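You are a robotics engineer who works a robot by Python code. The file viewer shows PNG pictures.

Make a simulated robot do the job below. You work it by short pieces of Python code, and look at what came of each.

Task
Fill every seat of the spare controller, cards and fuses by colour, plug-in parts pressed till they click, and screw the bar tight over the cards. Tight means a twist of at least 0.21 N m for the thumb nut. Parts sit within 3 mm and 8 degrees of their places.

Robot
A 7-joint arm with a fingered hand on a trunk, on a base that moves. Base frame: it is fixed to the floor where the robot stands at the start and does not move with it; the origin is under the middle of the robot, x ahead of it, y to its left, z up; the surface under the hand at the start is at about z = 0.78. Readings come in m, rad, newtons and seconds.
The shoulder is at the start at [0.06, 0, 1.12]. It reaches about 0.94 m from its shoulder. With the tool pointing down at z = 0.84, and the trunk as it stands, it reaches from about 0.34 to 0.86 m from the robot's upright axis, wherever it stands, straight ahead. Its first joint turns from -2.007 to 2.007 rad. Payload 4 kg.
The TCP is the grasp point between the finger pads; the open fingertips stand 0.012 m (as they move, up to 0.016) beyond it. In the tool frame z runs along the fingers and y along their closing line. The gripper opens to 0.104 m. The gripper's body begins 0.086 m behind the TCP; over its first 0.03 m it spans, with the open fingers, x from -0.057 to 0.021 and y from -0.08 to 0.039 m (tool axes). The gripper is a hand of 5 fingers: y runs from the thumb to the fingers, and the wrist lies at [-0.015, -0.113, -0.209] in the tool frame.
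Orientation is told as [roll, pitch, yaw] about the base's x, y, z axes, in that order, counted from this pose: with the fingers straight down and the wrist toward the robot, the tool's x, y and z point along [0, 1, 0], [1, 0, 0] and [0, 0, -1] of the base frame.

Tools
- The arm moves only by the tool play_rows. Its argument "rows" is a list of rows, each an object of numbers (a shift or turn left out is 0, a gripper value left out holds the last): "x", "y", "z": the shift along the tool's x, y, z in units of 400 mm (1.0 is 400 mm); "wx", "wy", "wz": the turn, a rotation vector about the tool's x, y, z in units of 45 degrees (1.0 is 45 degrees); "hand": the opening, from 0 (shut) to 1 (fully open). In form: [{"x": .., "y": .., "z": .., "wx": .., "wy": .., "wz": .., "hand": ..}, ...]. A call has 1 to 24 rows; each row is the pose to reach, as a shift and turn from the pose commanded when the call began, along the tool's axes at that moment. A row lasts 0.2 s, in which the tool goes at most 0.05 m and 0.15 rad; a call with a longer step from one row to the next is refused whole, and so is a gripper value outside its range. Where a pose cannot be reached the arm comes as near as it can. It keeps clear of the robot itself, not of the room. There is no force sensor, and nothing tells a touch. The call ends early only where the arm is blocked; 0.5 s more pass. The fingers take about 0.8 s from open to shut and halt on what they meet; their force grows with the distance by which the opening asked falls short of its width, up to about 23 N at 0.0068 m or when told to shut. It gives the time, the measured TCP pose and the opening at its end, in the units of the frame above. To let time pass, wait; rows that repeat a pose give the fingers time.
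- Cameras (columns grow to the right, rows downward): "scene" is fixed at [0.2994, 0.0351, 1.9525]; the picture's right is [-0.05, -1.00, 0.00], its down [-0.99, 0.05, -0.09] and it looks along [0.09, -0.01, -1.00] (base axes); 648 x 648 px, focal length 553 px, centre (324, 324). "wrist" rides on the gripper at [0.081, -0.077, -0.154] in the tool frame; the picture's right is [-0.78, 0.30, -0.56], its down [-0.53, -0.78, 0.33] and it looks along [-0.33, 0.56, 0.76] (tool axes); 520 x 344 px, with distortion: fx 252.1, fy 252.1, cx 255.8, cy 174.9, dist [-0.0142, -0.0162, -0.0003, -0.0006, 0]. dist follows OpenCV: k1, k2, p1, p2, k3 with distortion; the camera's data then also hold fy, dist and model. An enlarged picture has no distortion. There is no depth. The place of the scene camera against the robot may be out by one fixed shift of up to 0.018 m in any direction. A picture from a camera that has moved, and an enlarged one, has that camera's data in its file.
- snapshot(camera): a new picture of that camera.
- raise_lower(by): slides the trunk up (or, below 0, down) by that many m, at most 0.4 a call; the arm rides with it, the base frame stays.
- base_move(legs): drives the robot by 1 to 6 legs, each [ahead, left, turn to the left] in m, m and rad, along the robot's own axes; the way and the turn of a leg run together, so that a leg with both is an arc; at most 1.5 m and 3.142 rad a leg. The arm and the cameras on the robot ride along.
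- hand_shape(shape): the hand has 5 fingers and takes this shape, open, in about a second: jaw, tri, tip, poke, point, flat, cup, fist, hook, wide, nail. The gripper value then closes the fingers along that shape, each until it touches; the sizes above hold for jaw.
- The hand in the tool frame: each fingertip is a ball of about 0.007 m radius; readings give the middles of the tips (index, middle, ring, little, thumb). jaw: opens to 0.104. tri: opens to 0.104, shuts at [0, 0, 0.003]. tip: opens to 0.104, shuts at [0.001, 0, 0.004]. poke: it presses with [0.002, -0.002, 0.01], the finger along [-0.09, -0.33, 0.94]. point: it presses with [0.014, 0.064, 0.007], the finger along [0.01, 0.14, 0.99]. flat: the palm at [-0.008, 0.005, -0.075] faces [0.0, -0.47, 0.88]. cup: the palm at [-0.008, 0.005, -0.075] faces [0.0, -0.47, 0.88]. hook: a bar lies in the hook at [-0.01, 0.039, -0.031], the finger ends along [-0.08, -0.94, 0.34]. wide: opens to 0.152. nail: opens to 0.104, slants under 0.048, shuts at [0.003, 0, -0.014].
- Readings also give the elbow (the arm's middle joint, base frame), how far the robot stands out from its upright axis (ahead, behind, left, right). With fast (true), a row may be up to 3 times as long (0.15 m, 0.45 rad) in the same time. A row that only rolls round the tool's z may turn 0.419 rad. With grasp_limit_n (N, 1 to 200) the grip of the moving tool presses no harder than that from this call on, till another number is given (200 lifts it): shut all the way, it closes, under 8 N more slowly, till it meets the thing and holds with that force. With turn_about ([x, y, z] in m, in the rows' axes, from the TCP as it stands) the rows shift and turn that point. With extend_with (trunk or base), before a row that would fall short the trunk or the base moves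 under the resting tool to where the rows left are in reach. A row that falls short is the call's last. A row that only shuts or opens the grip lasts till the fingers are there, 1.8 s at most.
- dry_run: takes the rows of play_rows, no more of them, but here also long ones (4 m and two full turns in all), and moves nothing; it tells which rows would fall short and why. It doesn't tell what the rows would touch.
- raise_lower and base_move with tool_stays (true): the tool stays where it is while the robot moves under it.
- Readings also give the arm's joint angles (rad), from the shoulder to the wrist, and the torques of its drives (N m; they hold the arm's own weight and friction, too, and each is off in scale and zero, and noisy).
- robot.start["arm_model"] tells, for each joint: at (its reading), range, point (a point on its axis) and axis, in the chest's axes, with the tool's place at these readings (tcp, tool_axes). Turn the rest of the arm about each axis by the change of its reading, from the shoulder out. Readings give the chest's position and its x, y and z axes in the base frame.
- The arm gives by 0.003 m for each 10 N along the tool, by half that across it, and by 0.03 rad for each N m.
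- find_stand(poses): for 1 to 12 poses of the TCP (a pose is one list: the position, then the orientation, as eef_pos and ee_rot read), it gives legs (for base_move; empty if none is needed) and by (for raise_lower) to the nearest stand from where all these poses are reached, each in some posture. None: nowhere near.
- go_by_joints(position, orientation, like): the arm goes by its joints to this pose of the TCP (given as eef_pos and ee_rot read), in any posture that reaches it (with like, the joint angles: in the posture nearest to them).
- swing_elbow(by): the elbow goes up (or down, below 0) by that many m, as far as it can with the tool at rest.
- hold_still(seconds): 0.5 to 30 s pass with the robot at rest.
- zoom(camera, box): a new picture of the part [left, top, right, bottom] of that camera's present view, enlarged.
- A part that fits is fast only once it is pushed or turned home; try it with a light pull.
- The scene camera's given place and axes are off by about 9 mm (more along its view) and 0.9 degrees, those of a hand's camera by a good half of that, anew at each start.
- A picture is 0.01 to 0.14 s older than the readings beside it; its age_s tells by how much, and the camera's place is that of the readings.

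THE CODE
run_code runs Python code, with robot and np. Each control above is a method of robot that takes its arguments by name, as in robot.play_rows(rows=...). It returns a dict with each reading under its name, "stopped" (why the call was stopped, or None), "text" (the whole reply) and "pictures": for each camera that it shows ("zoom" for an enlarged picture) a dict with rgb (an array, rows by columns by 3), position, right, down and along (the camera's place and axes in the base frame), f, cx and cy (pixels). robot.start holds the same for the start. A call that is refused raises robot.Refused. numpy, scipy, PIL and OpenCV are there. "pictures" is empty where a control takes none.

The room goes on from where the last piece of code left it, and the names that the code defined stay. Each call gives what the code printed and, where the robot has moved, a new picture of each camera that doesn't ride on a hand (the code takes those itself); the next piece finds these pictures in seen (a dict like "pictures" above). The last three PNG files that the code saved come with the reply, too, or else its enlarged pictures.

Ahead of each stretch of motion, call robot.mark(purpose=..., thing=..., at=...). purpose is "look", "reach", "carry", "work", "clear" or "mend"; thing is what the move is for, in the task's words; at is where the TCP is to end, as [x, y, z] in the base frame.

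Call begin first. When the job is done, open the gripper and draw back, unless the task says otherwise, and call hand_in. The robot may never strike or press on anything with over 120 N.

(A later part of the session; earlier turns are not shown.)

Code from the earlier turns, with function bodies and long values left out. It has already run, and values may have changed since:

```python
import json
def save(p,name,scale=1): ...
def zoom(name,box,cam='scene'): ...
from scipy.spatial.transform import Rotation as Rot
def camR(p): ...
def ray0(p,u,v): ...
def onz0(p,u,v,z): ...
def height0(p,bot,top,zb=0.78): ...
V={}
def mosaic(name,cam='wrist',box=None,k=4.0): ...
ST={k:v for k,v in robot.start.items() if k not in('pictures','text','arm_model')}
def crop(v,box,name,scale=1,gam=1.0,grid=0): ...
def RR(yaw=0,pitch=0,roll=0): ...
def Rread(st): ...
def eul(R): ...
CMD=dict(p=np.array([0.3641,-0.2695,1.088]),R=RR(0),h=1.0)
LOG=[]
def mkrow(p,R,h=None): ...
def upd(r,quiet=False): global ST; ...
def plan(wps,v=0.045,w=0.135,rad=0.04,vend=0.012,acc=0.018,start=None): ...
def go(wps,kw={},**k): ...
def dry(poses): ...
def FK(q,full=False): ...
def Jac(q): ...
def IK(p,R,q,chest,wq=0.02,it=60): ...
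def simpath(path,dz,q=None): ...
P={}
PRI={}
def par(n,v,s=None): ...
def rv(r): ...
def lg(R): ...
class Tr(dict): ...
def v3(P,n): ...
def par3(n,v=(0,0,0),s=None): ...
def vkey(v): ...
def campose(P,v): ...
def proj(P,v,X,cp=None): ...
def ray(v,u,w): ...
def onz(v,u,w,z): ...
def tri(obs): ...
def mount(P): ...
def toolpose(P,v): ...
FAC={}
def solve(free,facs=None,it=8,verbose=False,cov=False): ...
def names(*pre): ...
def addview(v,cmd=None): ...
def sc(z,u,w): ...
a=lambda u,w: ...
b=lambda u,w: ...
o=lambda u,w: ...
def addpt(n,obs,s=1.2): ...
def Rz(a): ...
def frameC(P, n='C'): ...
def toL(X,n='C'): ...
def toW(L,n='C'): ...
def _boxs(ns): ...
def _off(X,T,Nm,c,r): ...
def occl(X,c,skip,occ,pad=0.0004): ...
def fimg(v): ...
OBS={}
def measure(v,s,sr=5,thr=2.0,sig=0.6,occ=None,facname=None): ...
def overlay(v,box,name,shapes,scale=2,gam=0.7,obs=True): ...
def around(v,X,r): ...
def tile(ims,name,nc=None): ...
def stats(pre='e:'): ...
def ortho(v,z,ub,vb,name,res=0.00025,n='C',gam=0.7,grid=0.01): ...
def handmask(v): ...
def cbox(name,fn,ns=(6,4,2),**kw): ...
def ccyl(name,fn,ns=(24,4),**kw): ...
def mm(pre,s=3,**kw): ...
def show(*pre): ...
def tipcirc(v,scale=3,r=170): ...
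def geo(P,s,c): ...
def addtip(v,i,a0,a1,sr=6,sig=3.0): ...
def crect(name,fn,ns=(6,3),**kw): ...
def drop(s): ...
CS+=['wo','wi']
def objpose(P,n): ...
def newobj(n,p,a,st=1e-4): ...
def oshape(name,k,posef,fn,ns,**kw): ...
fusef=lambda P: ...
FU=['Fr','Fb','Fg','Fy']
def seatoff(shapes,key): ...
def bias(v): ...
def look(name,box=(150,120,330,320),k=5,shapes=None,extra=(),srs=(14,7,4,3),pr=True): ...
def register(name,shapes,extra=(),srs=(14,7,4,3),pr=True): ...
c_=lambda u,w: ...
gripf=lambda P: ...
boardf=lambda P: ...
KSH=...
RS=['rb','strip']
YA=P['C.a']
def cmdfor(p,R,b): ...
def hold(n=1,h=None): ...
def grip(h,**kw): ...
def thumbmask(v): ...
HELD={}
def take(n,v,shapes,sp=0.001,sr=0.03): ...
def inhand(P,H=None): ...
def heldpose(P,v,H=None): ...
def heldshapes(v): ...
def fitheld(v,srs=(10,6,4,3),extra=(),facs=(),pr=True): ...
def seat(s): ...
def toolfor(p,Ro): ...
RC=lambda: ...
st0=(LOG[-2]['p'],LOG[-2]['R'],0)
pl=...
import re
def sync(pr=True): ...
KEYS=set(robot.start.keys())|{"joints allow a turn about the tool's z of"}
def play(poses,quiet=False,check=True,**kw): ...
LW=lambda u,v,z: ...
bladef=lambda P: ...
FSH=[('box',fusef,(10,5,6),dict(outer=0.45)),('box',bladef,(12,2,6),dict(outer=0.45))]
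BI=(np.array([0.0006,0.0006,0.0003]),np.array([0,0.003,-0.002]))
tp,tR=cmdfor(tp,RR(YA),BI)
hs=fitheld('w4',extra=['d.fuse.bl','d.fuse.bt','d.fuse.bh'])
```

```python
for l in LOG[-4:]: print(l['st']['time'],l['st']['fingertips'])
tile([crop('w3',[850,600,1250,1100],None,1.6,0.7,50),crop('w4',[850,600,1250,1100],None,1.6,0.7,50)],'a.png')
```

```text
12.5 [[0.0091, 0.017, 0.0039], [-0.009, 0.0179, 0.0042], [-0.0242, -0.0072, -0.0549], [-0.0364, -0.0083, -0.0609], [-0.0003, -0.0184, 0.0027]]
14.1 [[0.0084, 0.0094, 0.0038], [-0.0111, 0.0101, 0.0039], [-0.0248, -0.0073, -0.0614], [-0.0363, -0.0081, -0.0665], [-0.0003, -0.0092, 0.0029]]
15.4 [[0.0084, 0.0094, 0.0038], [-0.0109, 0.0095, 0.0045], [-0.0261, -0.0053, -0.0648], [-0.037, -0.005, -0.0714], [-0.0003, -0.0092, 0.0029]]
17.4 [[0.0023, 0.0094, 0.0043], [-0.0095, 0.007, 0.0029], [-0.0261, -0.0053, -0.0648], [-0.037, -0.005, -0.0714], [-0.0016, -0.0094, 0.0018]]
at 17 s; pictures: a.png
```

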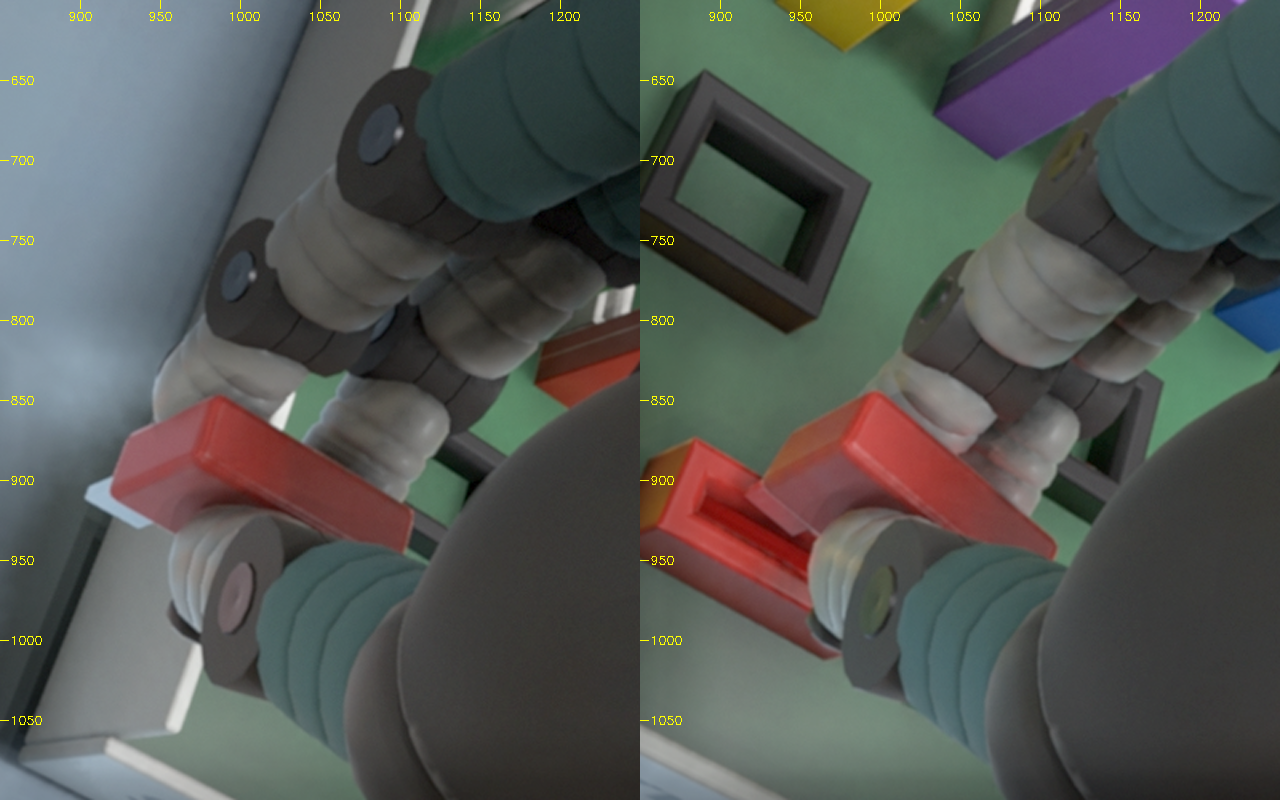

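```python
def heldpts(v,pts,sig=2.0):
    "pts: (local xyz, u, w)"
    H=dict(HELD);L=np.array([p[0] for p in pts],float);m=np.array([p[1:] for p in pts],float)
    def f(P):
        o,R=heldpose(P,v,H);return ((proj(P,v,L@R.T+o)-m)/sig).ravel()
    FAC['hp']=(f,3);solve(names(HELD['k']+'.'),['hp'],it=15);r=f(P)*sig;FAC.pop('hp');k=HELD['k']
    print('pts',r.round(1),(v3(P,k+'.p')*1000).round(2),(v3(P,k+'.r')*1000).round(0))
for i in range(3): PRI['Frh.r%d'%i]=(0,0.2);PRI['Frh.p%d'%i]=(PRI['Frh.p%d'%i][0],0.002)
cc=lambda u,w:(750+u/2.5,720+w/2.5)
l,w_,h=0.0287/2-0.0005,0.0088/2-0.0005,0.0212
heldpts('w4',[([-l,w_,-.0005],*cc(613,314)),([-l,-w_,-.0005],*cc(571,393)),([l,w_,-.0005],*cc(900,553)),([-l,-w_,-h+.0005],*cc(448,467)),([-l,w_,-h+.0005],*cc(482,386))])
P['d.fuse.bl']=0.023;P['d.fuse.bt']=0.002;P['d.fuse.bh']=0.012
hs=fitheld('w4',srs=(4,3,3))
o,R=heldpose(P,'w4');print('top',(toL(o)-toL(seat('fs2')))*1000,'rot (u,v,z) mrad',lg(RC().T@R)*1000,'blade',(toL(o+R@[0,0,-0.033])-toL(seat('fs2')))*1000)
overlay('w4',[850,800,1150,1050],'b.png',hs,4)
```

```text
pts [ 1.9 -0.7 -1.3  1.   0.4 -0.9 -4.2 -0.3  2.   0.7] [-1.99 -0.05 -5.44] [ 33. -69. 197.]
held n 29 med|r| 0.32 in 0.86 p [-1.72 -0.08 -5.83] r [ 27. -60. 200.] sd [0.63 0.75 1.35] [8. 5. 7.]
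top [ 0.2811  0.6173 36.5037] rot (u,v,z) mrad [ -22.8319  -59.2698 -194.4749] blade [ 2.1503 -0.3205  3.5701]
at 17 s; pictures: b.png
```

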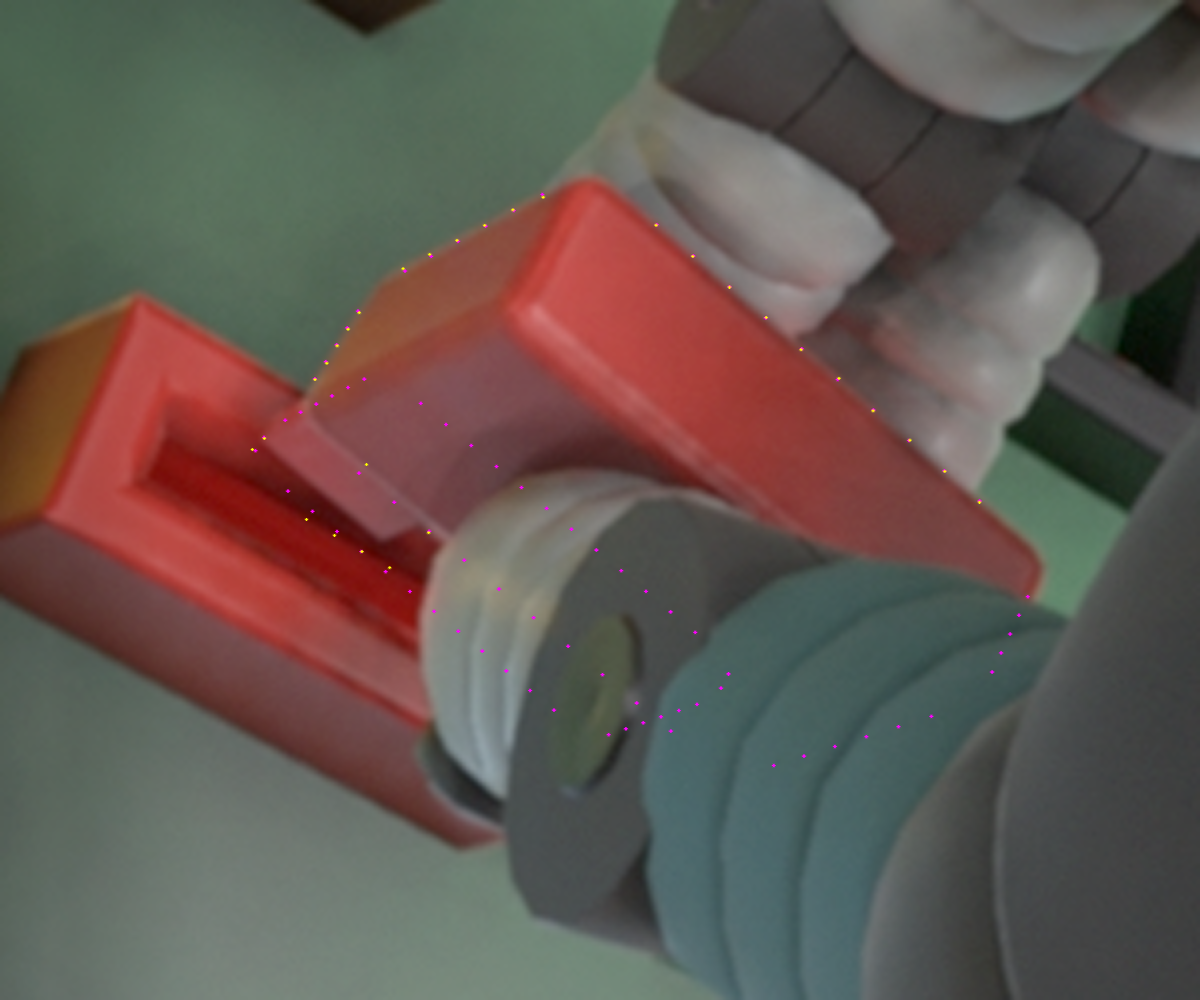

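```python
save4={n:P[n] for n in names('Frh.')}
def midplane(v,sig=0.0004,ax=1,off=0.0):
    H=dict(HELD);t=np.array(V[v]['state']['fingertips'])
    def f(P):
        o,R=inhand(P,H);d=(t[[0,1,4]]-o)@R[:,ax];return np.array([((d[0]+d[1])/2+d[2]-off)/2/sig])
    FAC['mid']=(f,0);return ['mid']
mm('d.fuse.',1,pw=8.5)
prongf=lambda P:([-P['d.fuse.bl']/2+P['d.fuse.pw']/2,0,-P['d.fuse.h']-P['d.fuse.bh']/2],(P['d.fuse.pw'],P['d.fuse.bt'],P['d.fuse.bh']))
FSH=[('box',fusef,(10,5,6),dict(outer=0.45)),('box',prongf,(6,2,8),dict())]
HELD['shapes']=FSH
for i,x in enumerate([-0.1,-0.5,-7.8]): P['Frh.p%d'%i]=x/1000;P['Frh.r%d'%i]=-0.01
PRI['d.fuse.bl']=(0.023,0.003);PRI['d.fuse.bh']=(0.012,0.002)
hs3=fitheld('w3',srs=(6,4,3),extra=['d.fuse.bl','d.fuse.bt','d.fuse.bh','d.fuse.pw'],facs=midplane('w3'));show('d.fuse')
i1=overlay('w3',[880,820,1130,970],None,hs3,4.5)
P.update(save4)
l2,t2,h2,pw=P['d.fuse.bl']/2,P['d.fuse.bt']/2,P['d.fuse.h']+P['d.fuse.bh'],P['d.fuse.pw']
c2=lambda u,w:(850+u/4,800+w/4)
heldpts('w4',[([-l,w_,-.0005],*c2(587,183)),([-l,-w_,-.0005],*c2(517,308)),([l,w_,-.0005],*c2(1037,562)),([-l,-w_,-h+.0005],*c2(313,412)),([-l,w_,-h+.0005],*c2(382,290)),([-l2,-t2,-h2],*c2(268,441)),([-l2+pw,-t2,-h2],*c2(382,540))])
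hs=fitheld('w4',srs=(3,2),facs=midplane('w4'))
o,R=heldpose(P,'w4');print('top',(toL(o)-toL(seat('fs2')))*1000,'rot (u,v,z) mrad',lg(RC().T@R)*1000,'blade',(toL(o+R@[0,0,-0.033])-toL(seat('fs2')))*1000)
tile([i1,overlay('w4',[880,820,1130,990],None,hs,4.5)],'b.png',1)
```

```text
held n 38 med|r| 0.15 in 0.87 p [-0.09 -0.59 -7.9 ] r [-14.  -5. -14.] sd [0.23 0.2  0.34] [ 6. 10.  6.]
d.fuse.l=28.67 d.fuse.w=8.82 d.fuse.h=21.21 d.fuse.r=1.33 d.fuse.bl=22.34 d.fuse.bt=1.93 d.fuse.bh=12.43 d.fuse.pw=8.08
pts [ 1.5 -0.7 -1.7  2.   0.8 -0.5 -1.6 -1.   1.4 -2.2 -1.1  1.2  0.5  1. ] [-2.38  0.21 -4.8 ] [-15. -55. 189.]
held n 34 med|r| 0.20 in 1.00 p [-1.75 -0.49 -6.25] r [-20. -50. 190.] sd [0.28 0.33 0.59] [4. 4. 6.]
top [ 0.3134  0.1997 36.9267] rot (u,v,z) mrad [  24.2088  -49.8056 -184.5426] blade [2.0204 0.8425 3.9771]
at 17 s; pictures: b.png
```

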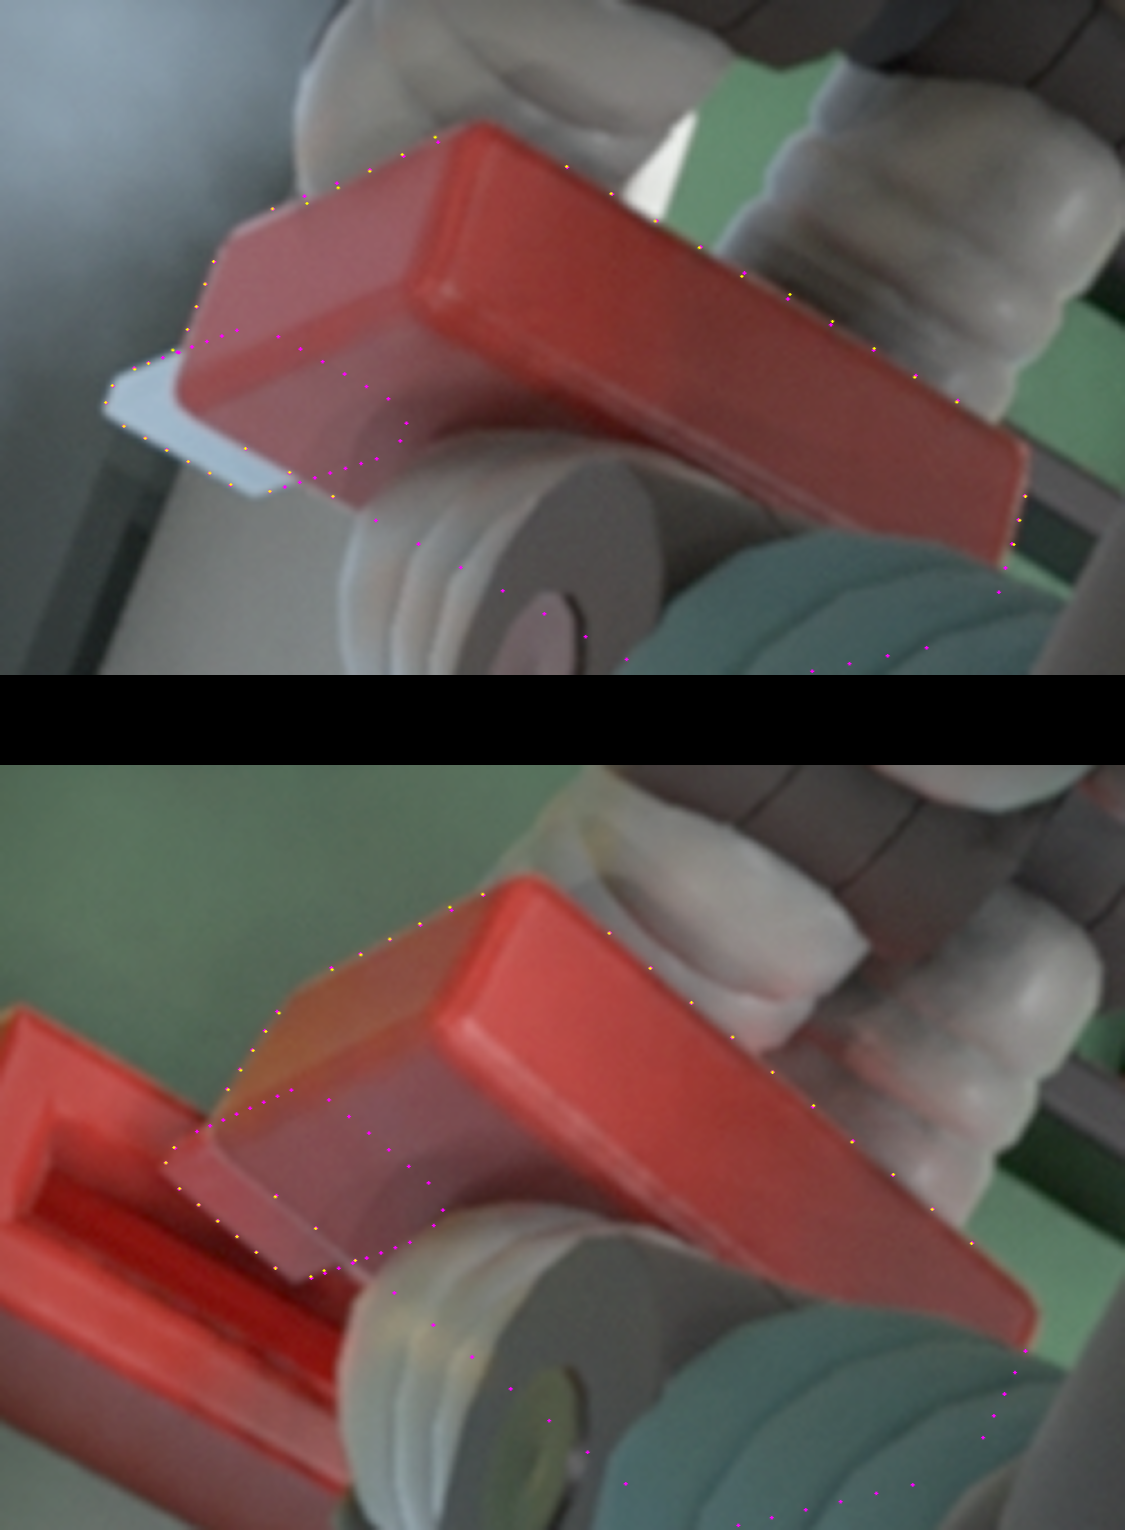

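```python
def aim(v,top,Ro):
    return cmdfor(*toolfor(top,Ro),bias(v))
def report(v,s,Ro,depth):
    o,R=heldpose(P,v);print('top-seat',((toL(o)-toL(s))*1000).round(2),'rot(u,v,z) mrad',(RC().T@lg(R@Ro.T)*1000).round(0),'foot',((toL(o+R@[0,0,-depth])-toL(s))*1000).round(2))
S_=seat('fs2')
tp,tR=aim('w4',S_+[0,0,0.0336+0.002],RC());print(tp,eul(tR))
go([(tp,tR,0)])
print(ST['fingertips'])
look('w5',(60,40,330,320),4,CS)
hs=fitheld('w5',srs=(8,5,3),facs=midplane('w5'));report('w5',S_,RC(),0.0336)
overlay('w5',around('w5',S_+[0,0,0.015],170),'b.png',hs,3)
```

```text
[0.345  0.1217 0.8372] [0.051  0.0164 0.5075]
t 18.6 pos [0.345, 0.122, 0.8371] rot [0.054, 0.02, 0.51] err mm [-0.   0.3 -0.1] mrad [1. 5. 2.] gap 0.0036 stopped None tq [0.56, -15.26, -0.51, 1.84, -0.03, -0.86, 0.14]
[[0.0033, 0.0067, 0.0037], [-0.0091, 0.01, 0.0034], [-0.0261, -0.0053, -0.0648], [-0.037, -0.005, -0.0714], [-0.0035, -0.0087, 0.0024]]
w5 n 225 med|r| 0.35 in 0.84 true-cmd mm [0.33 0.68 0.07] mrad [3.  1.9 2.6] sd [0.08 0.13 0.16]
held n 18 med|r| 1.07 in 0.50 p [-0.65  0.45 -6.65] r [  32. -138.  178.] sd [0.31 0.34 0.64] [ 5.  6. 16.]
top-seat [-0.09  0.25 36.54] rot(u,v,z) mrad [-45. -88.  17.] foot [ 2.87 -1.25  3.1 ]
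at 19 s; pictures: scene, b.png
```

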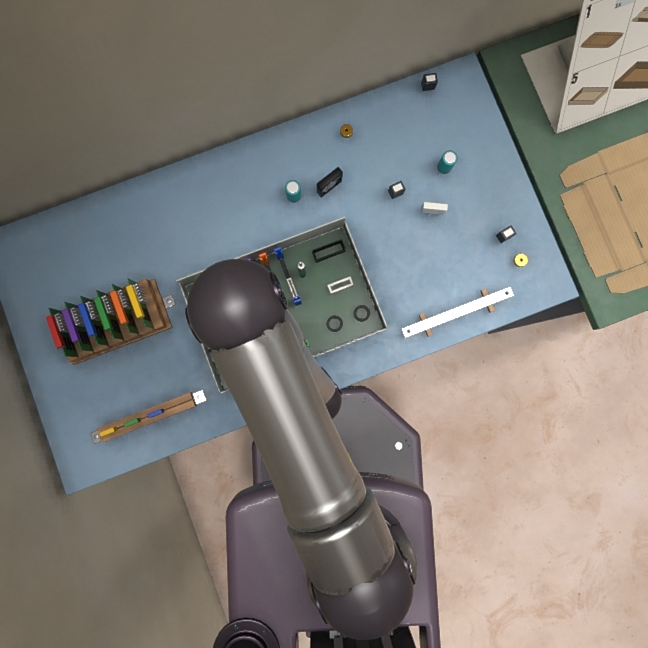

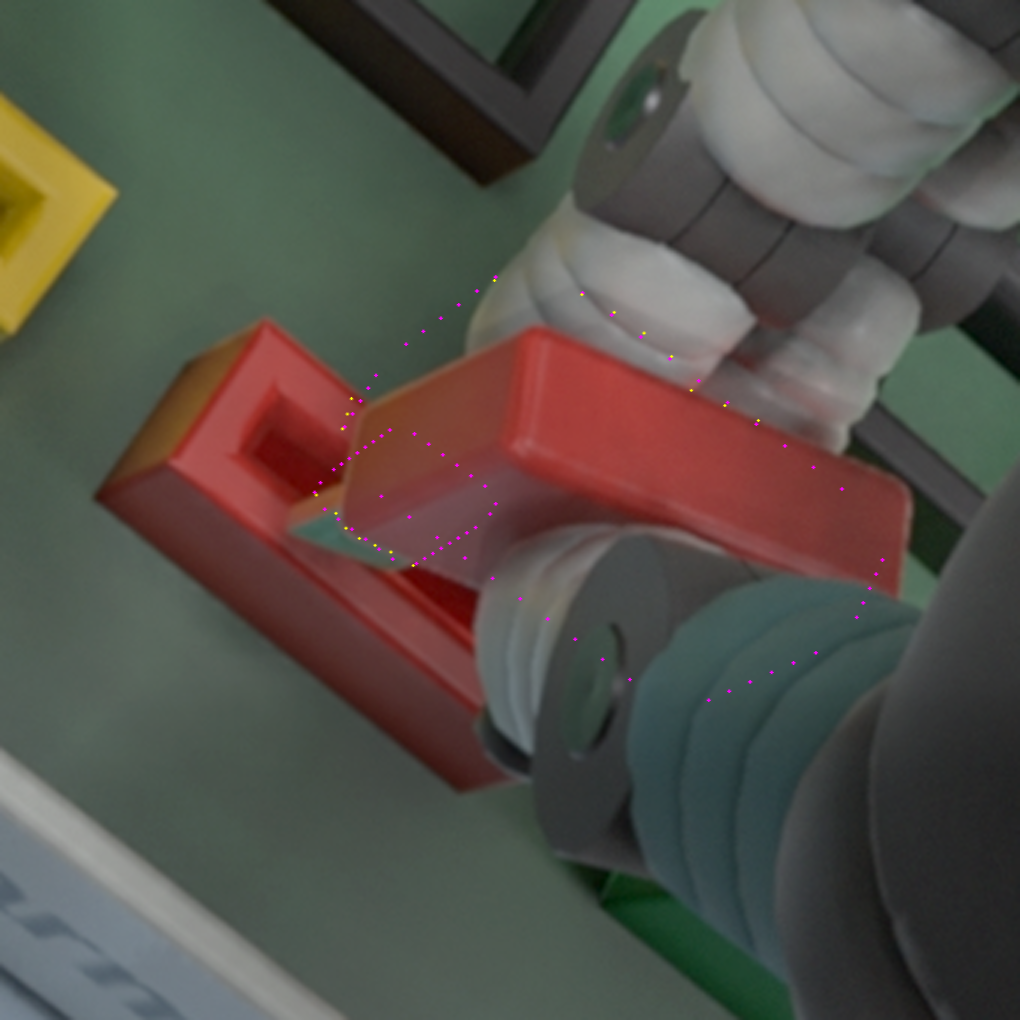

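```python
tp=S_+[0,0,0.0336+0.004-0.007]
tp,tR=cmdfor(tp,RR(YA),bias('w5'))
pl=plan([(tp,tR,0)]);r=play(pl+[pl[-1]]*2,grasp_limit_n=9)
print(ST['fingertips'])
look('w6',(60,40,330,320),4,CS)
for i,x in enumerate([-1.5,0,-7.5]): P['Frh.p%d'%i]=x/1000;P['Frh.r%d'%i]=0
hs=fitheld('w6',srs=(14,8,5,3),facs=midplane('w6'));report('w6',S_,RC(),0.0336)
overlay('w6',around('w6',S_+[0,0,0.015],170),'b.png',hs,3)
```

```text
t 19.9 pos [0.3452, 0.121, 0.838] rot [-0.007, 0.002, 0.321] err mm [-0.6  0.   0.2] mrad [-4.  2.  3.] gap 0.0035 stopped None tq [-0.6, -15.18, -0.09, 2.45, 0.17, -0.93, 0.08]
[[0.0095, 0.0071, 0.004], [-0.0092, 0.009, 0.0038], [-0.0261, -0.0053, -0.0648], [-0.037, -0.005, -0.0714], [-0.0016, -0.0103, 0.0038]]
w6 n 225 med|r| 0.60 in 0.67 true-cmd mm [1.82 0.72 0.59] mrad [-5.5  8.4  0.1] sd [0.07 0.14 0.14]
held n 30 med|r| 0.13 in 0.93 p [-1.26 -0.09 -5.84] r [  8. -98.  47.] sd [0.23 0.2  0.37] [3. 6. 6.]
top-seat [ 1.65  1.39 36.97] rot(u,v,z) mrad [ -17. -103.  -45.] foot [5.09 0.75 3.55]
at 20 s; pictures: scene, b.png
```

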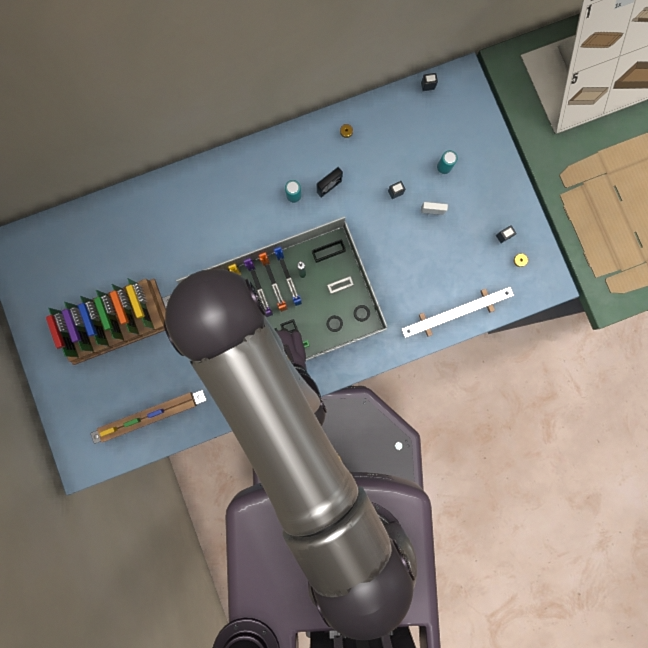

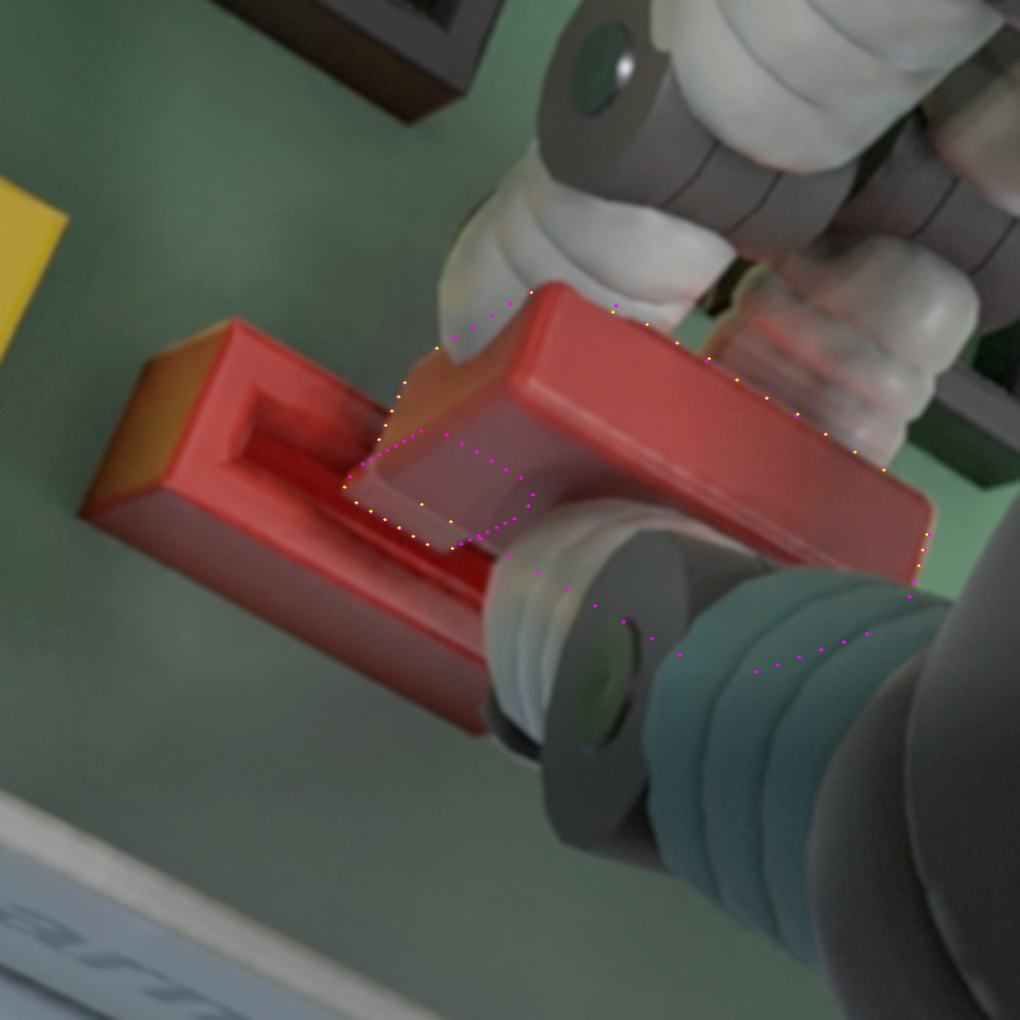

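```python
tp,tR=aim('w6',S_+[0,0,0.0336+0.0015],RC());print(tp,eul(tR))
go([(tp,tR,0)])
print(ST['fingertips'])
look('w7',(60,40,330,320),4,CS)
hs=fitheld('w7',srs=(8,5,3),facs=midplane('w7'));report('w7',S_,RC(),0.0336)
overlay('w7',around('w7',S_+[0,0,0.015],170),'b.png',hs,3)
```

```text
[0.3438 0.1227 0.8361] [ 0.0985 -0.0199  0.3632]
t 21.0 pos [0.3448, 0.1231, 0.8352] rot [0.098, -0.019, 0.362] err mm [ 1.   0.4 -0.9] mrad [-1.  1. -1.] gap 0.0042 stopped None tq [0.07, -15.75, -0.3, 2.81, -0.04, -0.86, 0.13]
[[0.0095, 0.0071, 0.004], [-0.0075, 0.009, 0.0033], [-0.0261, -0.0053, -0.0648], [-0.037, -0.005, -0.0714], [-0.0005, -0.0096, 0.0018]]
w7 n 262 med|r| 0.37 in 0.82 true-cmd mm [ 1.06  0.62 -0.64] mrad [ 0.5  0.5 -2. ] sd [0.07 0.13 0.14]
held n 23 med|r| 0.21 in 0.78 p [ 0.3  -0.6  -7.21] r [  21. -122.  104.] sd [0.33 0.35 0.66] [4. 6. 7.]
top-seat [-1.52 -1.41 35.37] rot(u,v,z) mrad [ -6. -20. -59.] foot [-0.84 -1.63  1.77]
at 21 s; pictures: scene, b.png
```

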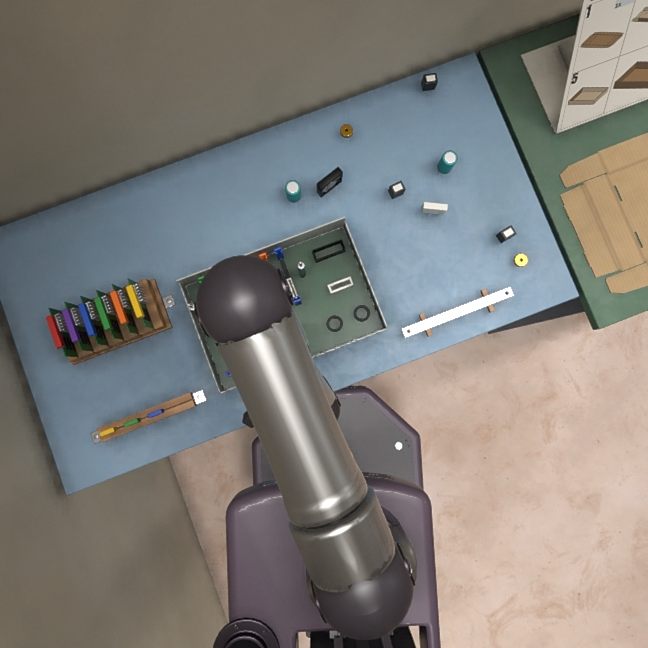

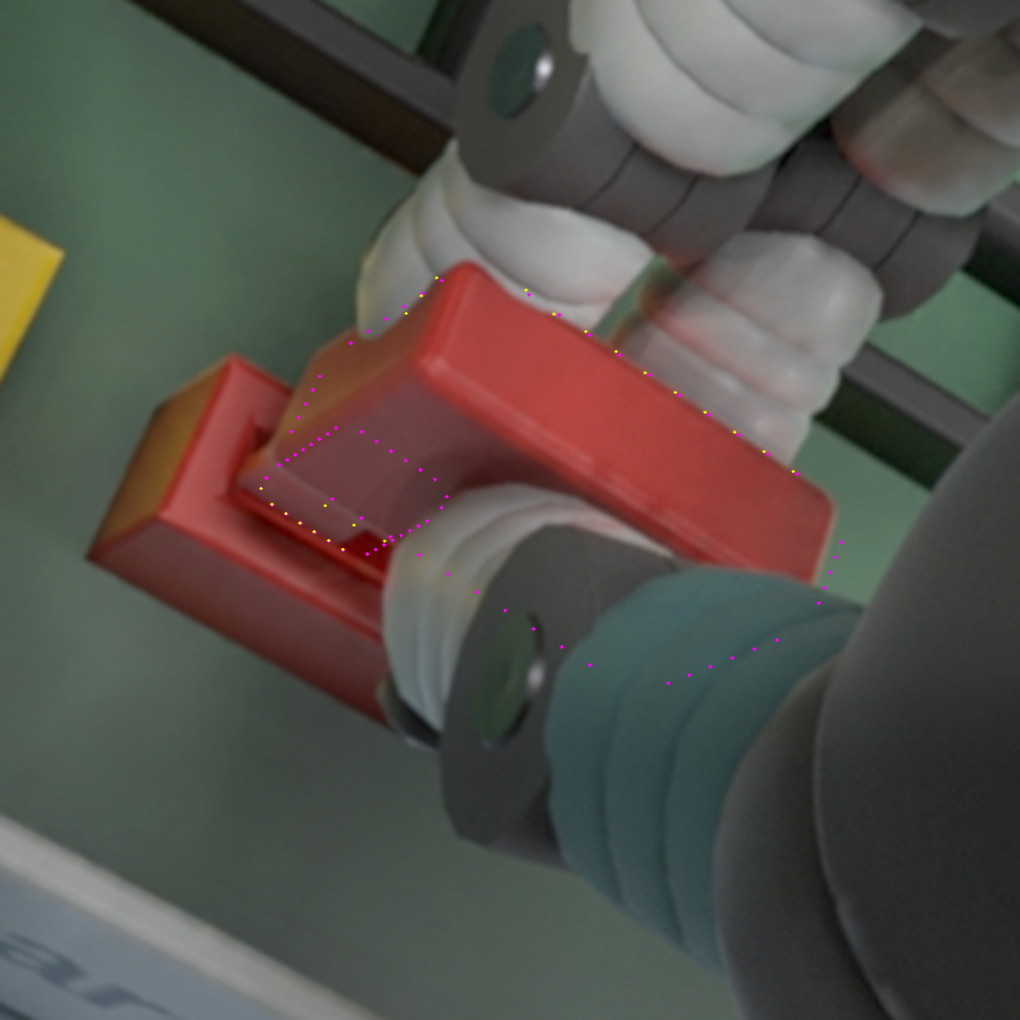

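```python
bx=[int(x) for x in around('w7',S_+[0,0,0.015],170)]
c2=lambda u,w:(bx[0]+u/3,bx[1]+w/3)
heldpts('w7',[([-l,w_,-.0005],*c2(468,265)),([-l,-w_,-.0005],*c2(427,365)),([l,w_,-.0005],*c2(831,508)),([-l,-w_,-h+.0005],*c2(277,460)),([-l,w_,-h+.0005],*c2(320,352)),([-l2,-t2,-h2],*c2(238,483)),([-l2+pw,-t2,-h2],*c2(340,541))])
hs=fitheld('w7',srs=(3,2),facs=midplane('w7',0.001));report('w7',S_,RC(),0.0336)
overlay('w7',bx,'b.png',hs,3)
```

```text
pts [ 1.6 -0.8 -1.4  2.4  1.  -0.9 -1.6 -1.9  0.6 -0.2  0.6  0.1 -0.7  1.5] [-0.69  0.64 -4.66] [ 24. -75.  81.]
held n 34 med|r| 0.16 in 0.97 p [-0.32  0.49 -5.23] r [ 27. -74.  80.] sd [0.22 0.21 0.37] [3. 4. 6.]
top-seat [-1.14 -0.26 33.35] rot(u,v,z) mrad [-12.  27. -34.] foot [-2.06 -0.66 -0.23]
at 21 s; pictures: b.png
```

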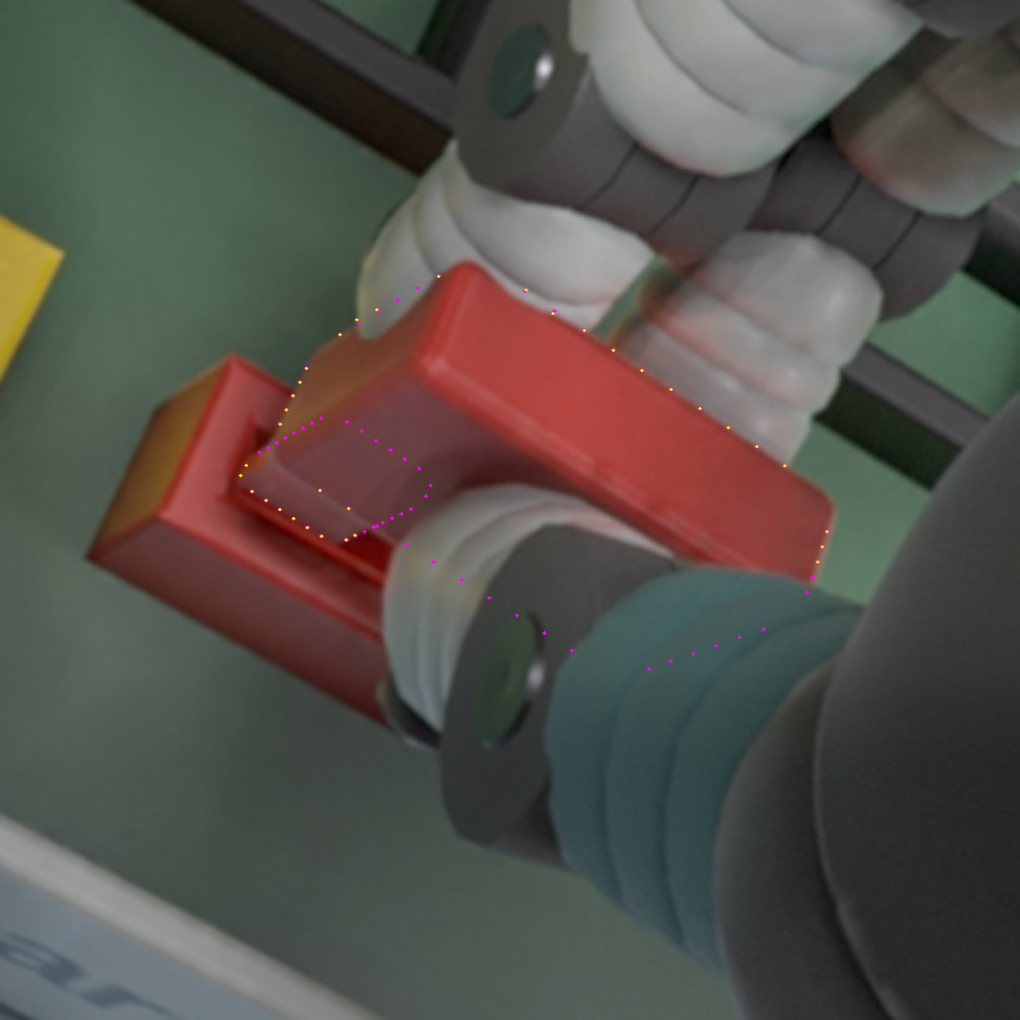

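```python
robot.mark(purpose='work',thing='red fuse',at=(S_+[0,0,0.016]).tolist())
p1,R1=aim('w7',S_+[0,0,0.0336-0.0005],RC())
play([(p1,R1,0)]+[(p1-[0,0,d],R1,0) for d in(0.003,0.006,0.009,0.012)])
print(ST['fingertips'])
look('w8',(60,40,330,320),4,CS)
hs=fitheld('w8',srs=(10,6,3),facs=midplane('w8',0.001));report('w8',S_,RC(),0.0336)
overlay('w8',around('w8',S_+[0,0,0.012],170),'b.png',hs,3)
```

```text
t 22.4 pos [0.3462, 0.1219, 0.826] rot [0.07, -0.035, 0.401] err mm [1.7 0.4 2.2] mrad [ 1. -4.  3.] gap 0.0049 stopped None tq [0.52, -11.61, -0.89, 2.43, 0.0, 0.46, -0.01]
[[0.0089, 0.008, 0.0035], [-0.0075, 0.009, 0.0033], [-0.0261, -0.0053, -0.0648], [-0.037, -0.005, -0.0714], [0.0004, -0.0088, 0.0016]]
w8 n 236 med|r| 0.36 in 0.82 true-cmd mm [1.12 1.1  2.43] mrad [ 2.5 -7.6  3.3] sd [0.06 0.12 0.13]
held n 30 med|r| 0.22 in 0.83 p [ 0.49 -0.43 -7.97] r [52. -8. 40.] sd [0.29 0.24 0.43] [ 3. 12.  8.]
top-seat [-0.98 -0.9  26.92] rot(u,v,z) mrad [-17.  63.  47.] foot [-3.09 -1.53 -6.6 ]
at 22 s; pictures: scene, b.png
```

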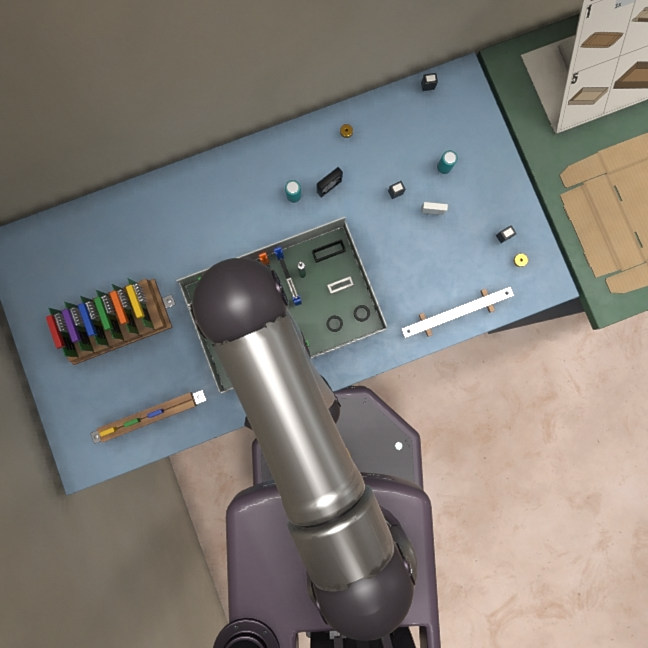

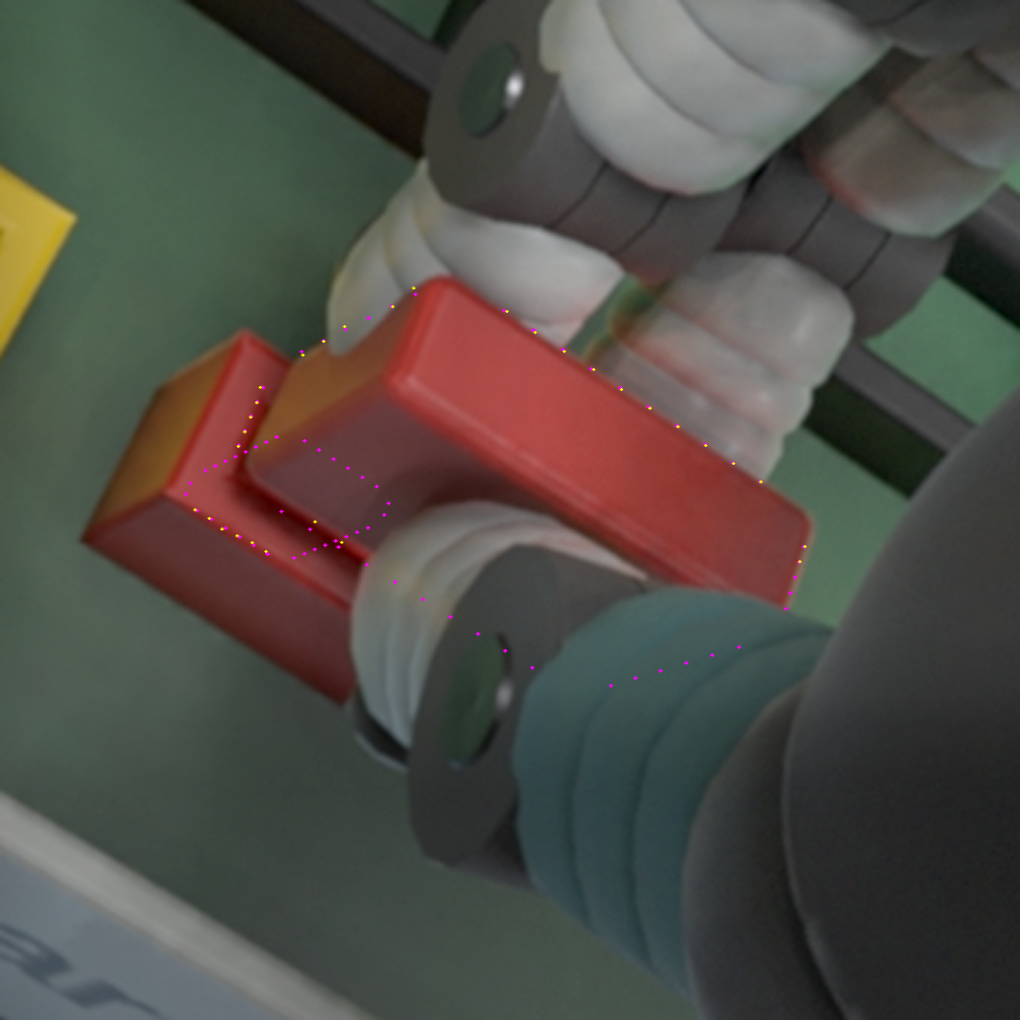

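```python
TS=np.array([0.5,0.6,0.4,0.5,0.12,0.08,0.06])
def force(ref,st=None):
    st=st or ST;J=Jac(st['joint angles']);d=np.array(st['joint torques'])-ref['joint torques']
    A_=-J.T/TS[:,None];reg=np.diag([1/30]*3+[1/0.15]*3)
    return np.linalg.solve(A_.T@A_+reg@reg,A_.T@(d/TS))
REF=V['w7']['state'];print(force(REF))
def seatfit(v,n,S,Ro,z0,shapes,srs=(10,6,3),pr=True,sxy=0.0004,st=0.012):
    "upright part n at seat S; fit its height"
    a_=np.arctan2(Ro[1,1],Ro[0,1]);newobj(n,S+[0,0,z0],a_,st);PRI[n+'.p0']=(S[0],sxy);PRI[n+'.p1']=(S[1],sxy);PRI[n+'.a']=(a_,0.02)
    hs=[]
    for i,(k,fn,ns,kw) in enumerate(shapes):
        s='%sS%d'%(n,i);oshape(s,k,lambda P:objpose(P,n),fn,ns,**kw);hs.append(s)
    q=V[v];mk=q.get('mask')
    if q['cam']=='wrist' and HELD: q['mask']=thumbmask(v)
    for sr in srs:
        nn=sum(measure(v,s,sr,occ=hs) for s in hs);fk=[k for k in ['e:%s:%s'%(v,s) for s in hs] if k in FAC]
        sd=solve(names(n+'.'),fk,it=5,cov=True)
    if mk is not None: q['mask']=mk
    r=np.concatenate([FAC[k][0](P)*OBS[k][3] for k in fk])
    for k in fk: FAC.pop(k)
    if pr: print('seatfit',n,nn,'med %.2f in %.2f'%(np.median(np.abs(r)),np.mean(np.abs(r)<1)),'top-seat',((toL(v3(P,n+'.p'))-toL(S))*1000).round(2),'sdz %.2f'%(sd[n+'.p2']*1000),'tilt',round(P[n+'.rx'],3),round(P[n+'.ry'],3),'yaw',round(P[n+'.a']-a_,3))
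    return hs
seatfit('w8','Pr',S_,RC(),0.025,FSH[:1])
p1=CMD['p'].copy();R1=CMD['R'].copy()
play([(p1-[0,0,d],R1,0) for d in(0.002,0.004,0.006)],grasp_limit_n=18)
print(ST['fingertips'],force(REF))
look('w9',(60,40,330,320),4,CS)
hs=seatfit('w9','Pr',S_,RC(),0.022,FSH[:1])
overlay('w9',around('w9',S_+[0,0,0.012],170),'b.png',hs,3)
```

```text
[ 0.0445  0.5373 10.9488 -0.0723  0.0294 -0.0372]
seatfit Pr 25 med 0.34 in 0.80 top-seat [-0.96 -0.32 25.81] sdz 0.39 tilt 0.021 0.005 yaw 0.018
t 23.2 pos [0.3468, 0.1212, 0.822] rot [0.068, -0.037, 0.4] err mm [ 2.3 -0.3  4.2] mrad [ 0. -7.  2.] gap 0.0039 stopped None tq [-0.15, -10.97, 0.22, 2.44, -0.4, 0.44, 0.04]
[[0.0096, 0.0067, 0.0036], [-0.0075, 0.0097, 0.0027], [-0.0261, -0.0053, -0.0648], [-0.037, -0.005, -0.0714], [0.0004, -0.0088, 0.0016]] [ 0.8026 -1.468  11.7215 -0.0761  0.0717 -0.0401]
w9 n 238 med|r| 0.39 in 0.82 true-cmd mm [1.3  0.79 3.83] mrad [ 1.3 -7.9  1.7] sd [0.06 0.12 0.13]
seatfit Pr 25 med 0.21 in 0.84 top-seat [-0.61  0.24 21.14] sdz 0.32 tilt -0.007 0.019 yaw 0.013
at 23 s; pictures: scene, b.png
```

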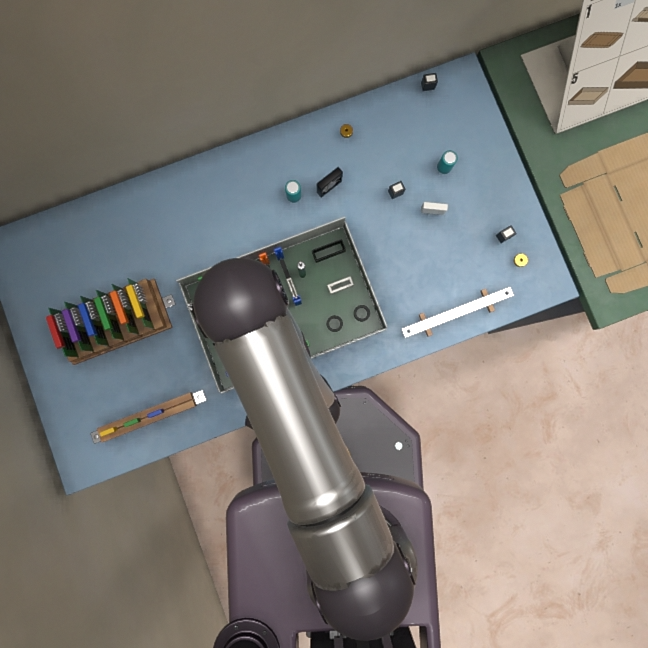

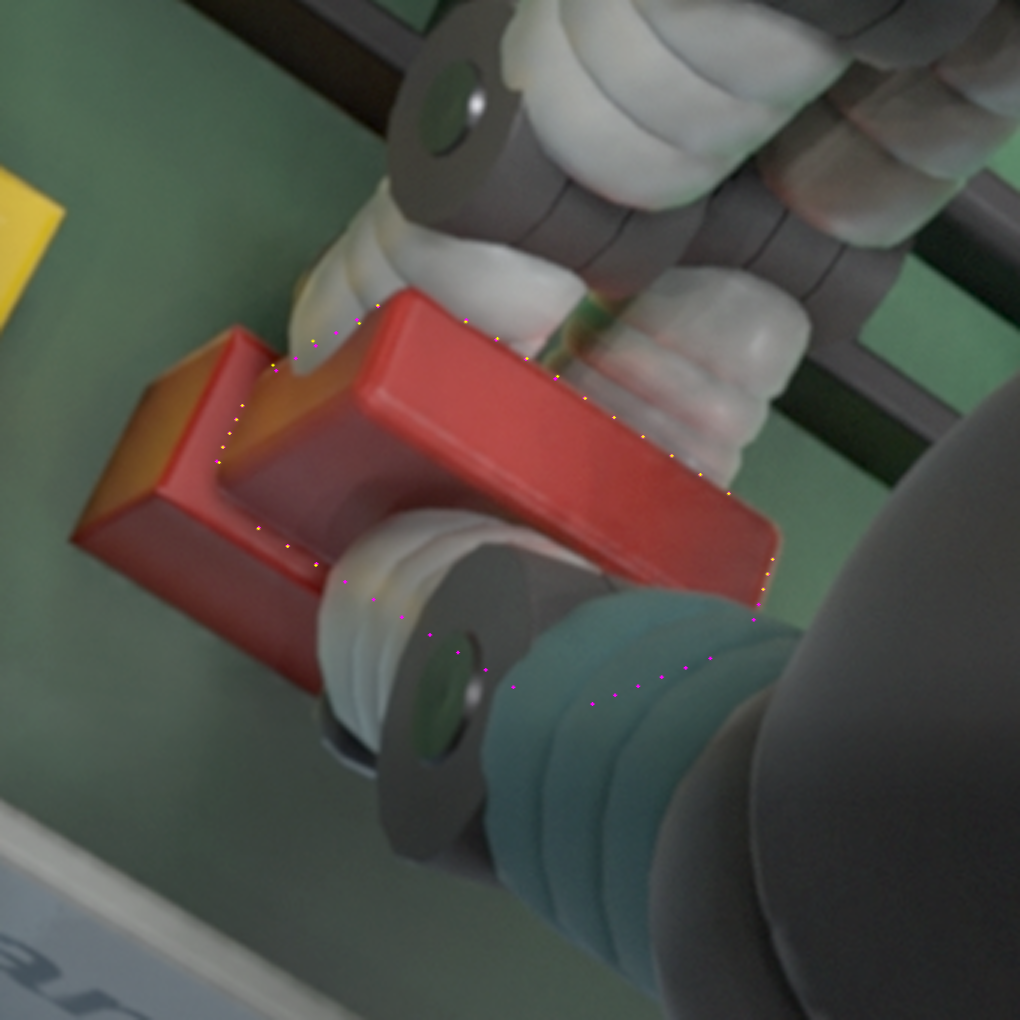

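```python
p1=CMD['p'].copy()
play([(p1-[0,0,d],R1,0) for d in(0.0025,)]);print(force(REF))
play([(p1+[0,0,d],R1,0) for d in(0.002,0.0058)]);print(force(REF),ST['fingertips'])
look('w10',(60,40,330,320),4,CS)
hs=seatfit('w10','Pr',S_,RC(),0.022,FSH[:1])
overlay('w10',around('w10',S_+[0,0,0.012],170),'b.png',hs,3)
```

```text
t 23.7 pos [0.3464, 0.121, 0.8216] rot [0.071, -0.037, 0.399] err mm [ 1.9 -0.5  6.3] mrad [ 3. -6.  1.] gap 0.0039 stopped None tq [0.0, -8.48, 0.13, 2.02, -0.19, 1.33, -0.12]
[ 0.2839 -1.2821 19.7008 -0.0403  0.117  -0.05  ]
t 24.5 pos [0.3458, 0.1202, 0.8218] rot [0.067, -0.034, 0.399] err mm [ 1.3 -1.3 -1.8] mrad [-2. -5.  1.] gap 0.0031 stopped None tq [-0.54, -14.33, 0.29, 3.88, -0.35, -0.81, 0.11]
[ 2.2139 -0.4631 -1.2991 -0.0055  0.1044 -0.0274] [[0.0092, 0.0084, 0.0043], [-0.0082, 0.0092, 0.004], [-0.0261, -0.0053, -0.0648], [-0.037, -0.005, -0.0714], [0.0004, -0.0088, 0.0016]]
w10 n 231 med|r| 0.39 in 0.83 true-cmd mm [ 1.12  0.25 -0.97] mrad [ 0.5 -5.   1.4] sd [0.06 0.12 0.13]
seatfit Pr 25 med 0.23 in 0.88 top-seat [-0.3   0.02 21.02] sdz 0.35 tilt 0.004 0.008 yaw 0.015
at 25 s; pictures: scene, b.png
```

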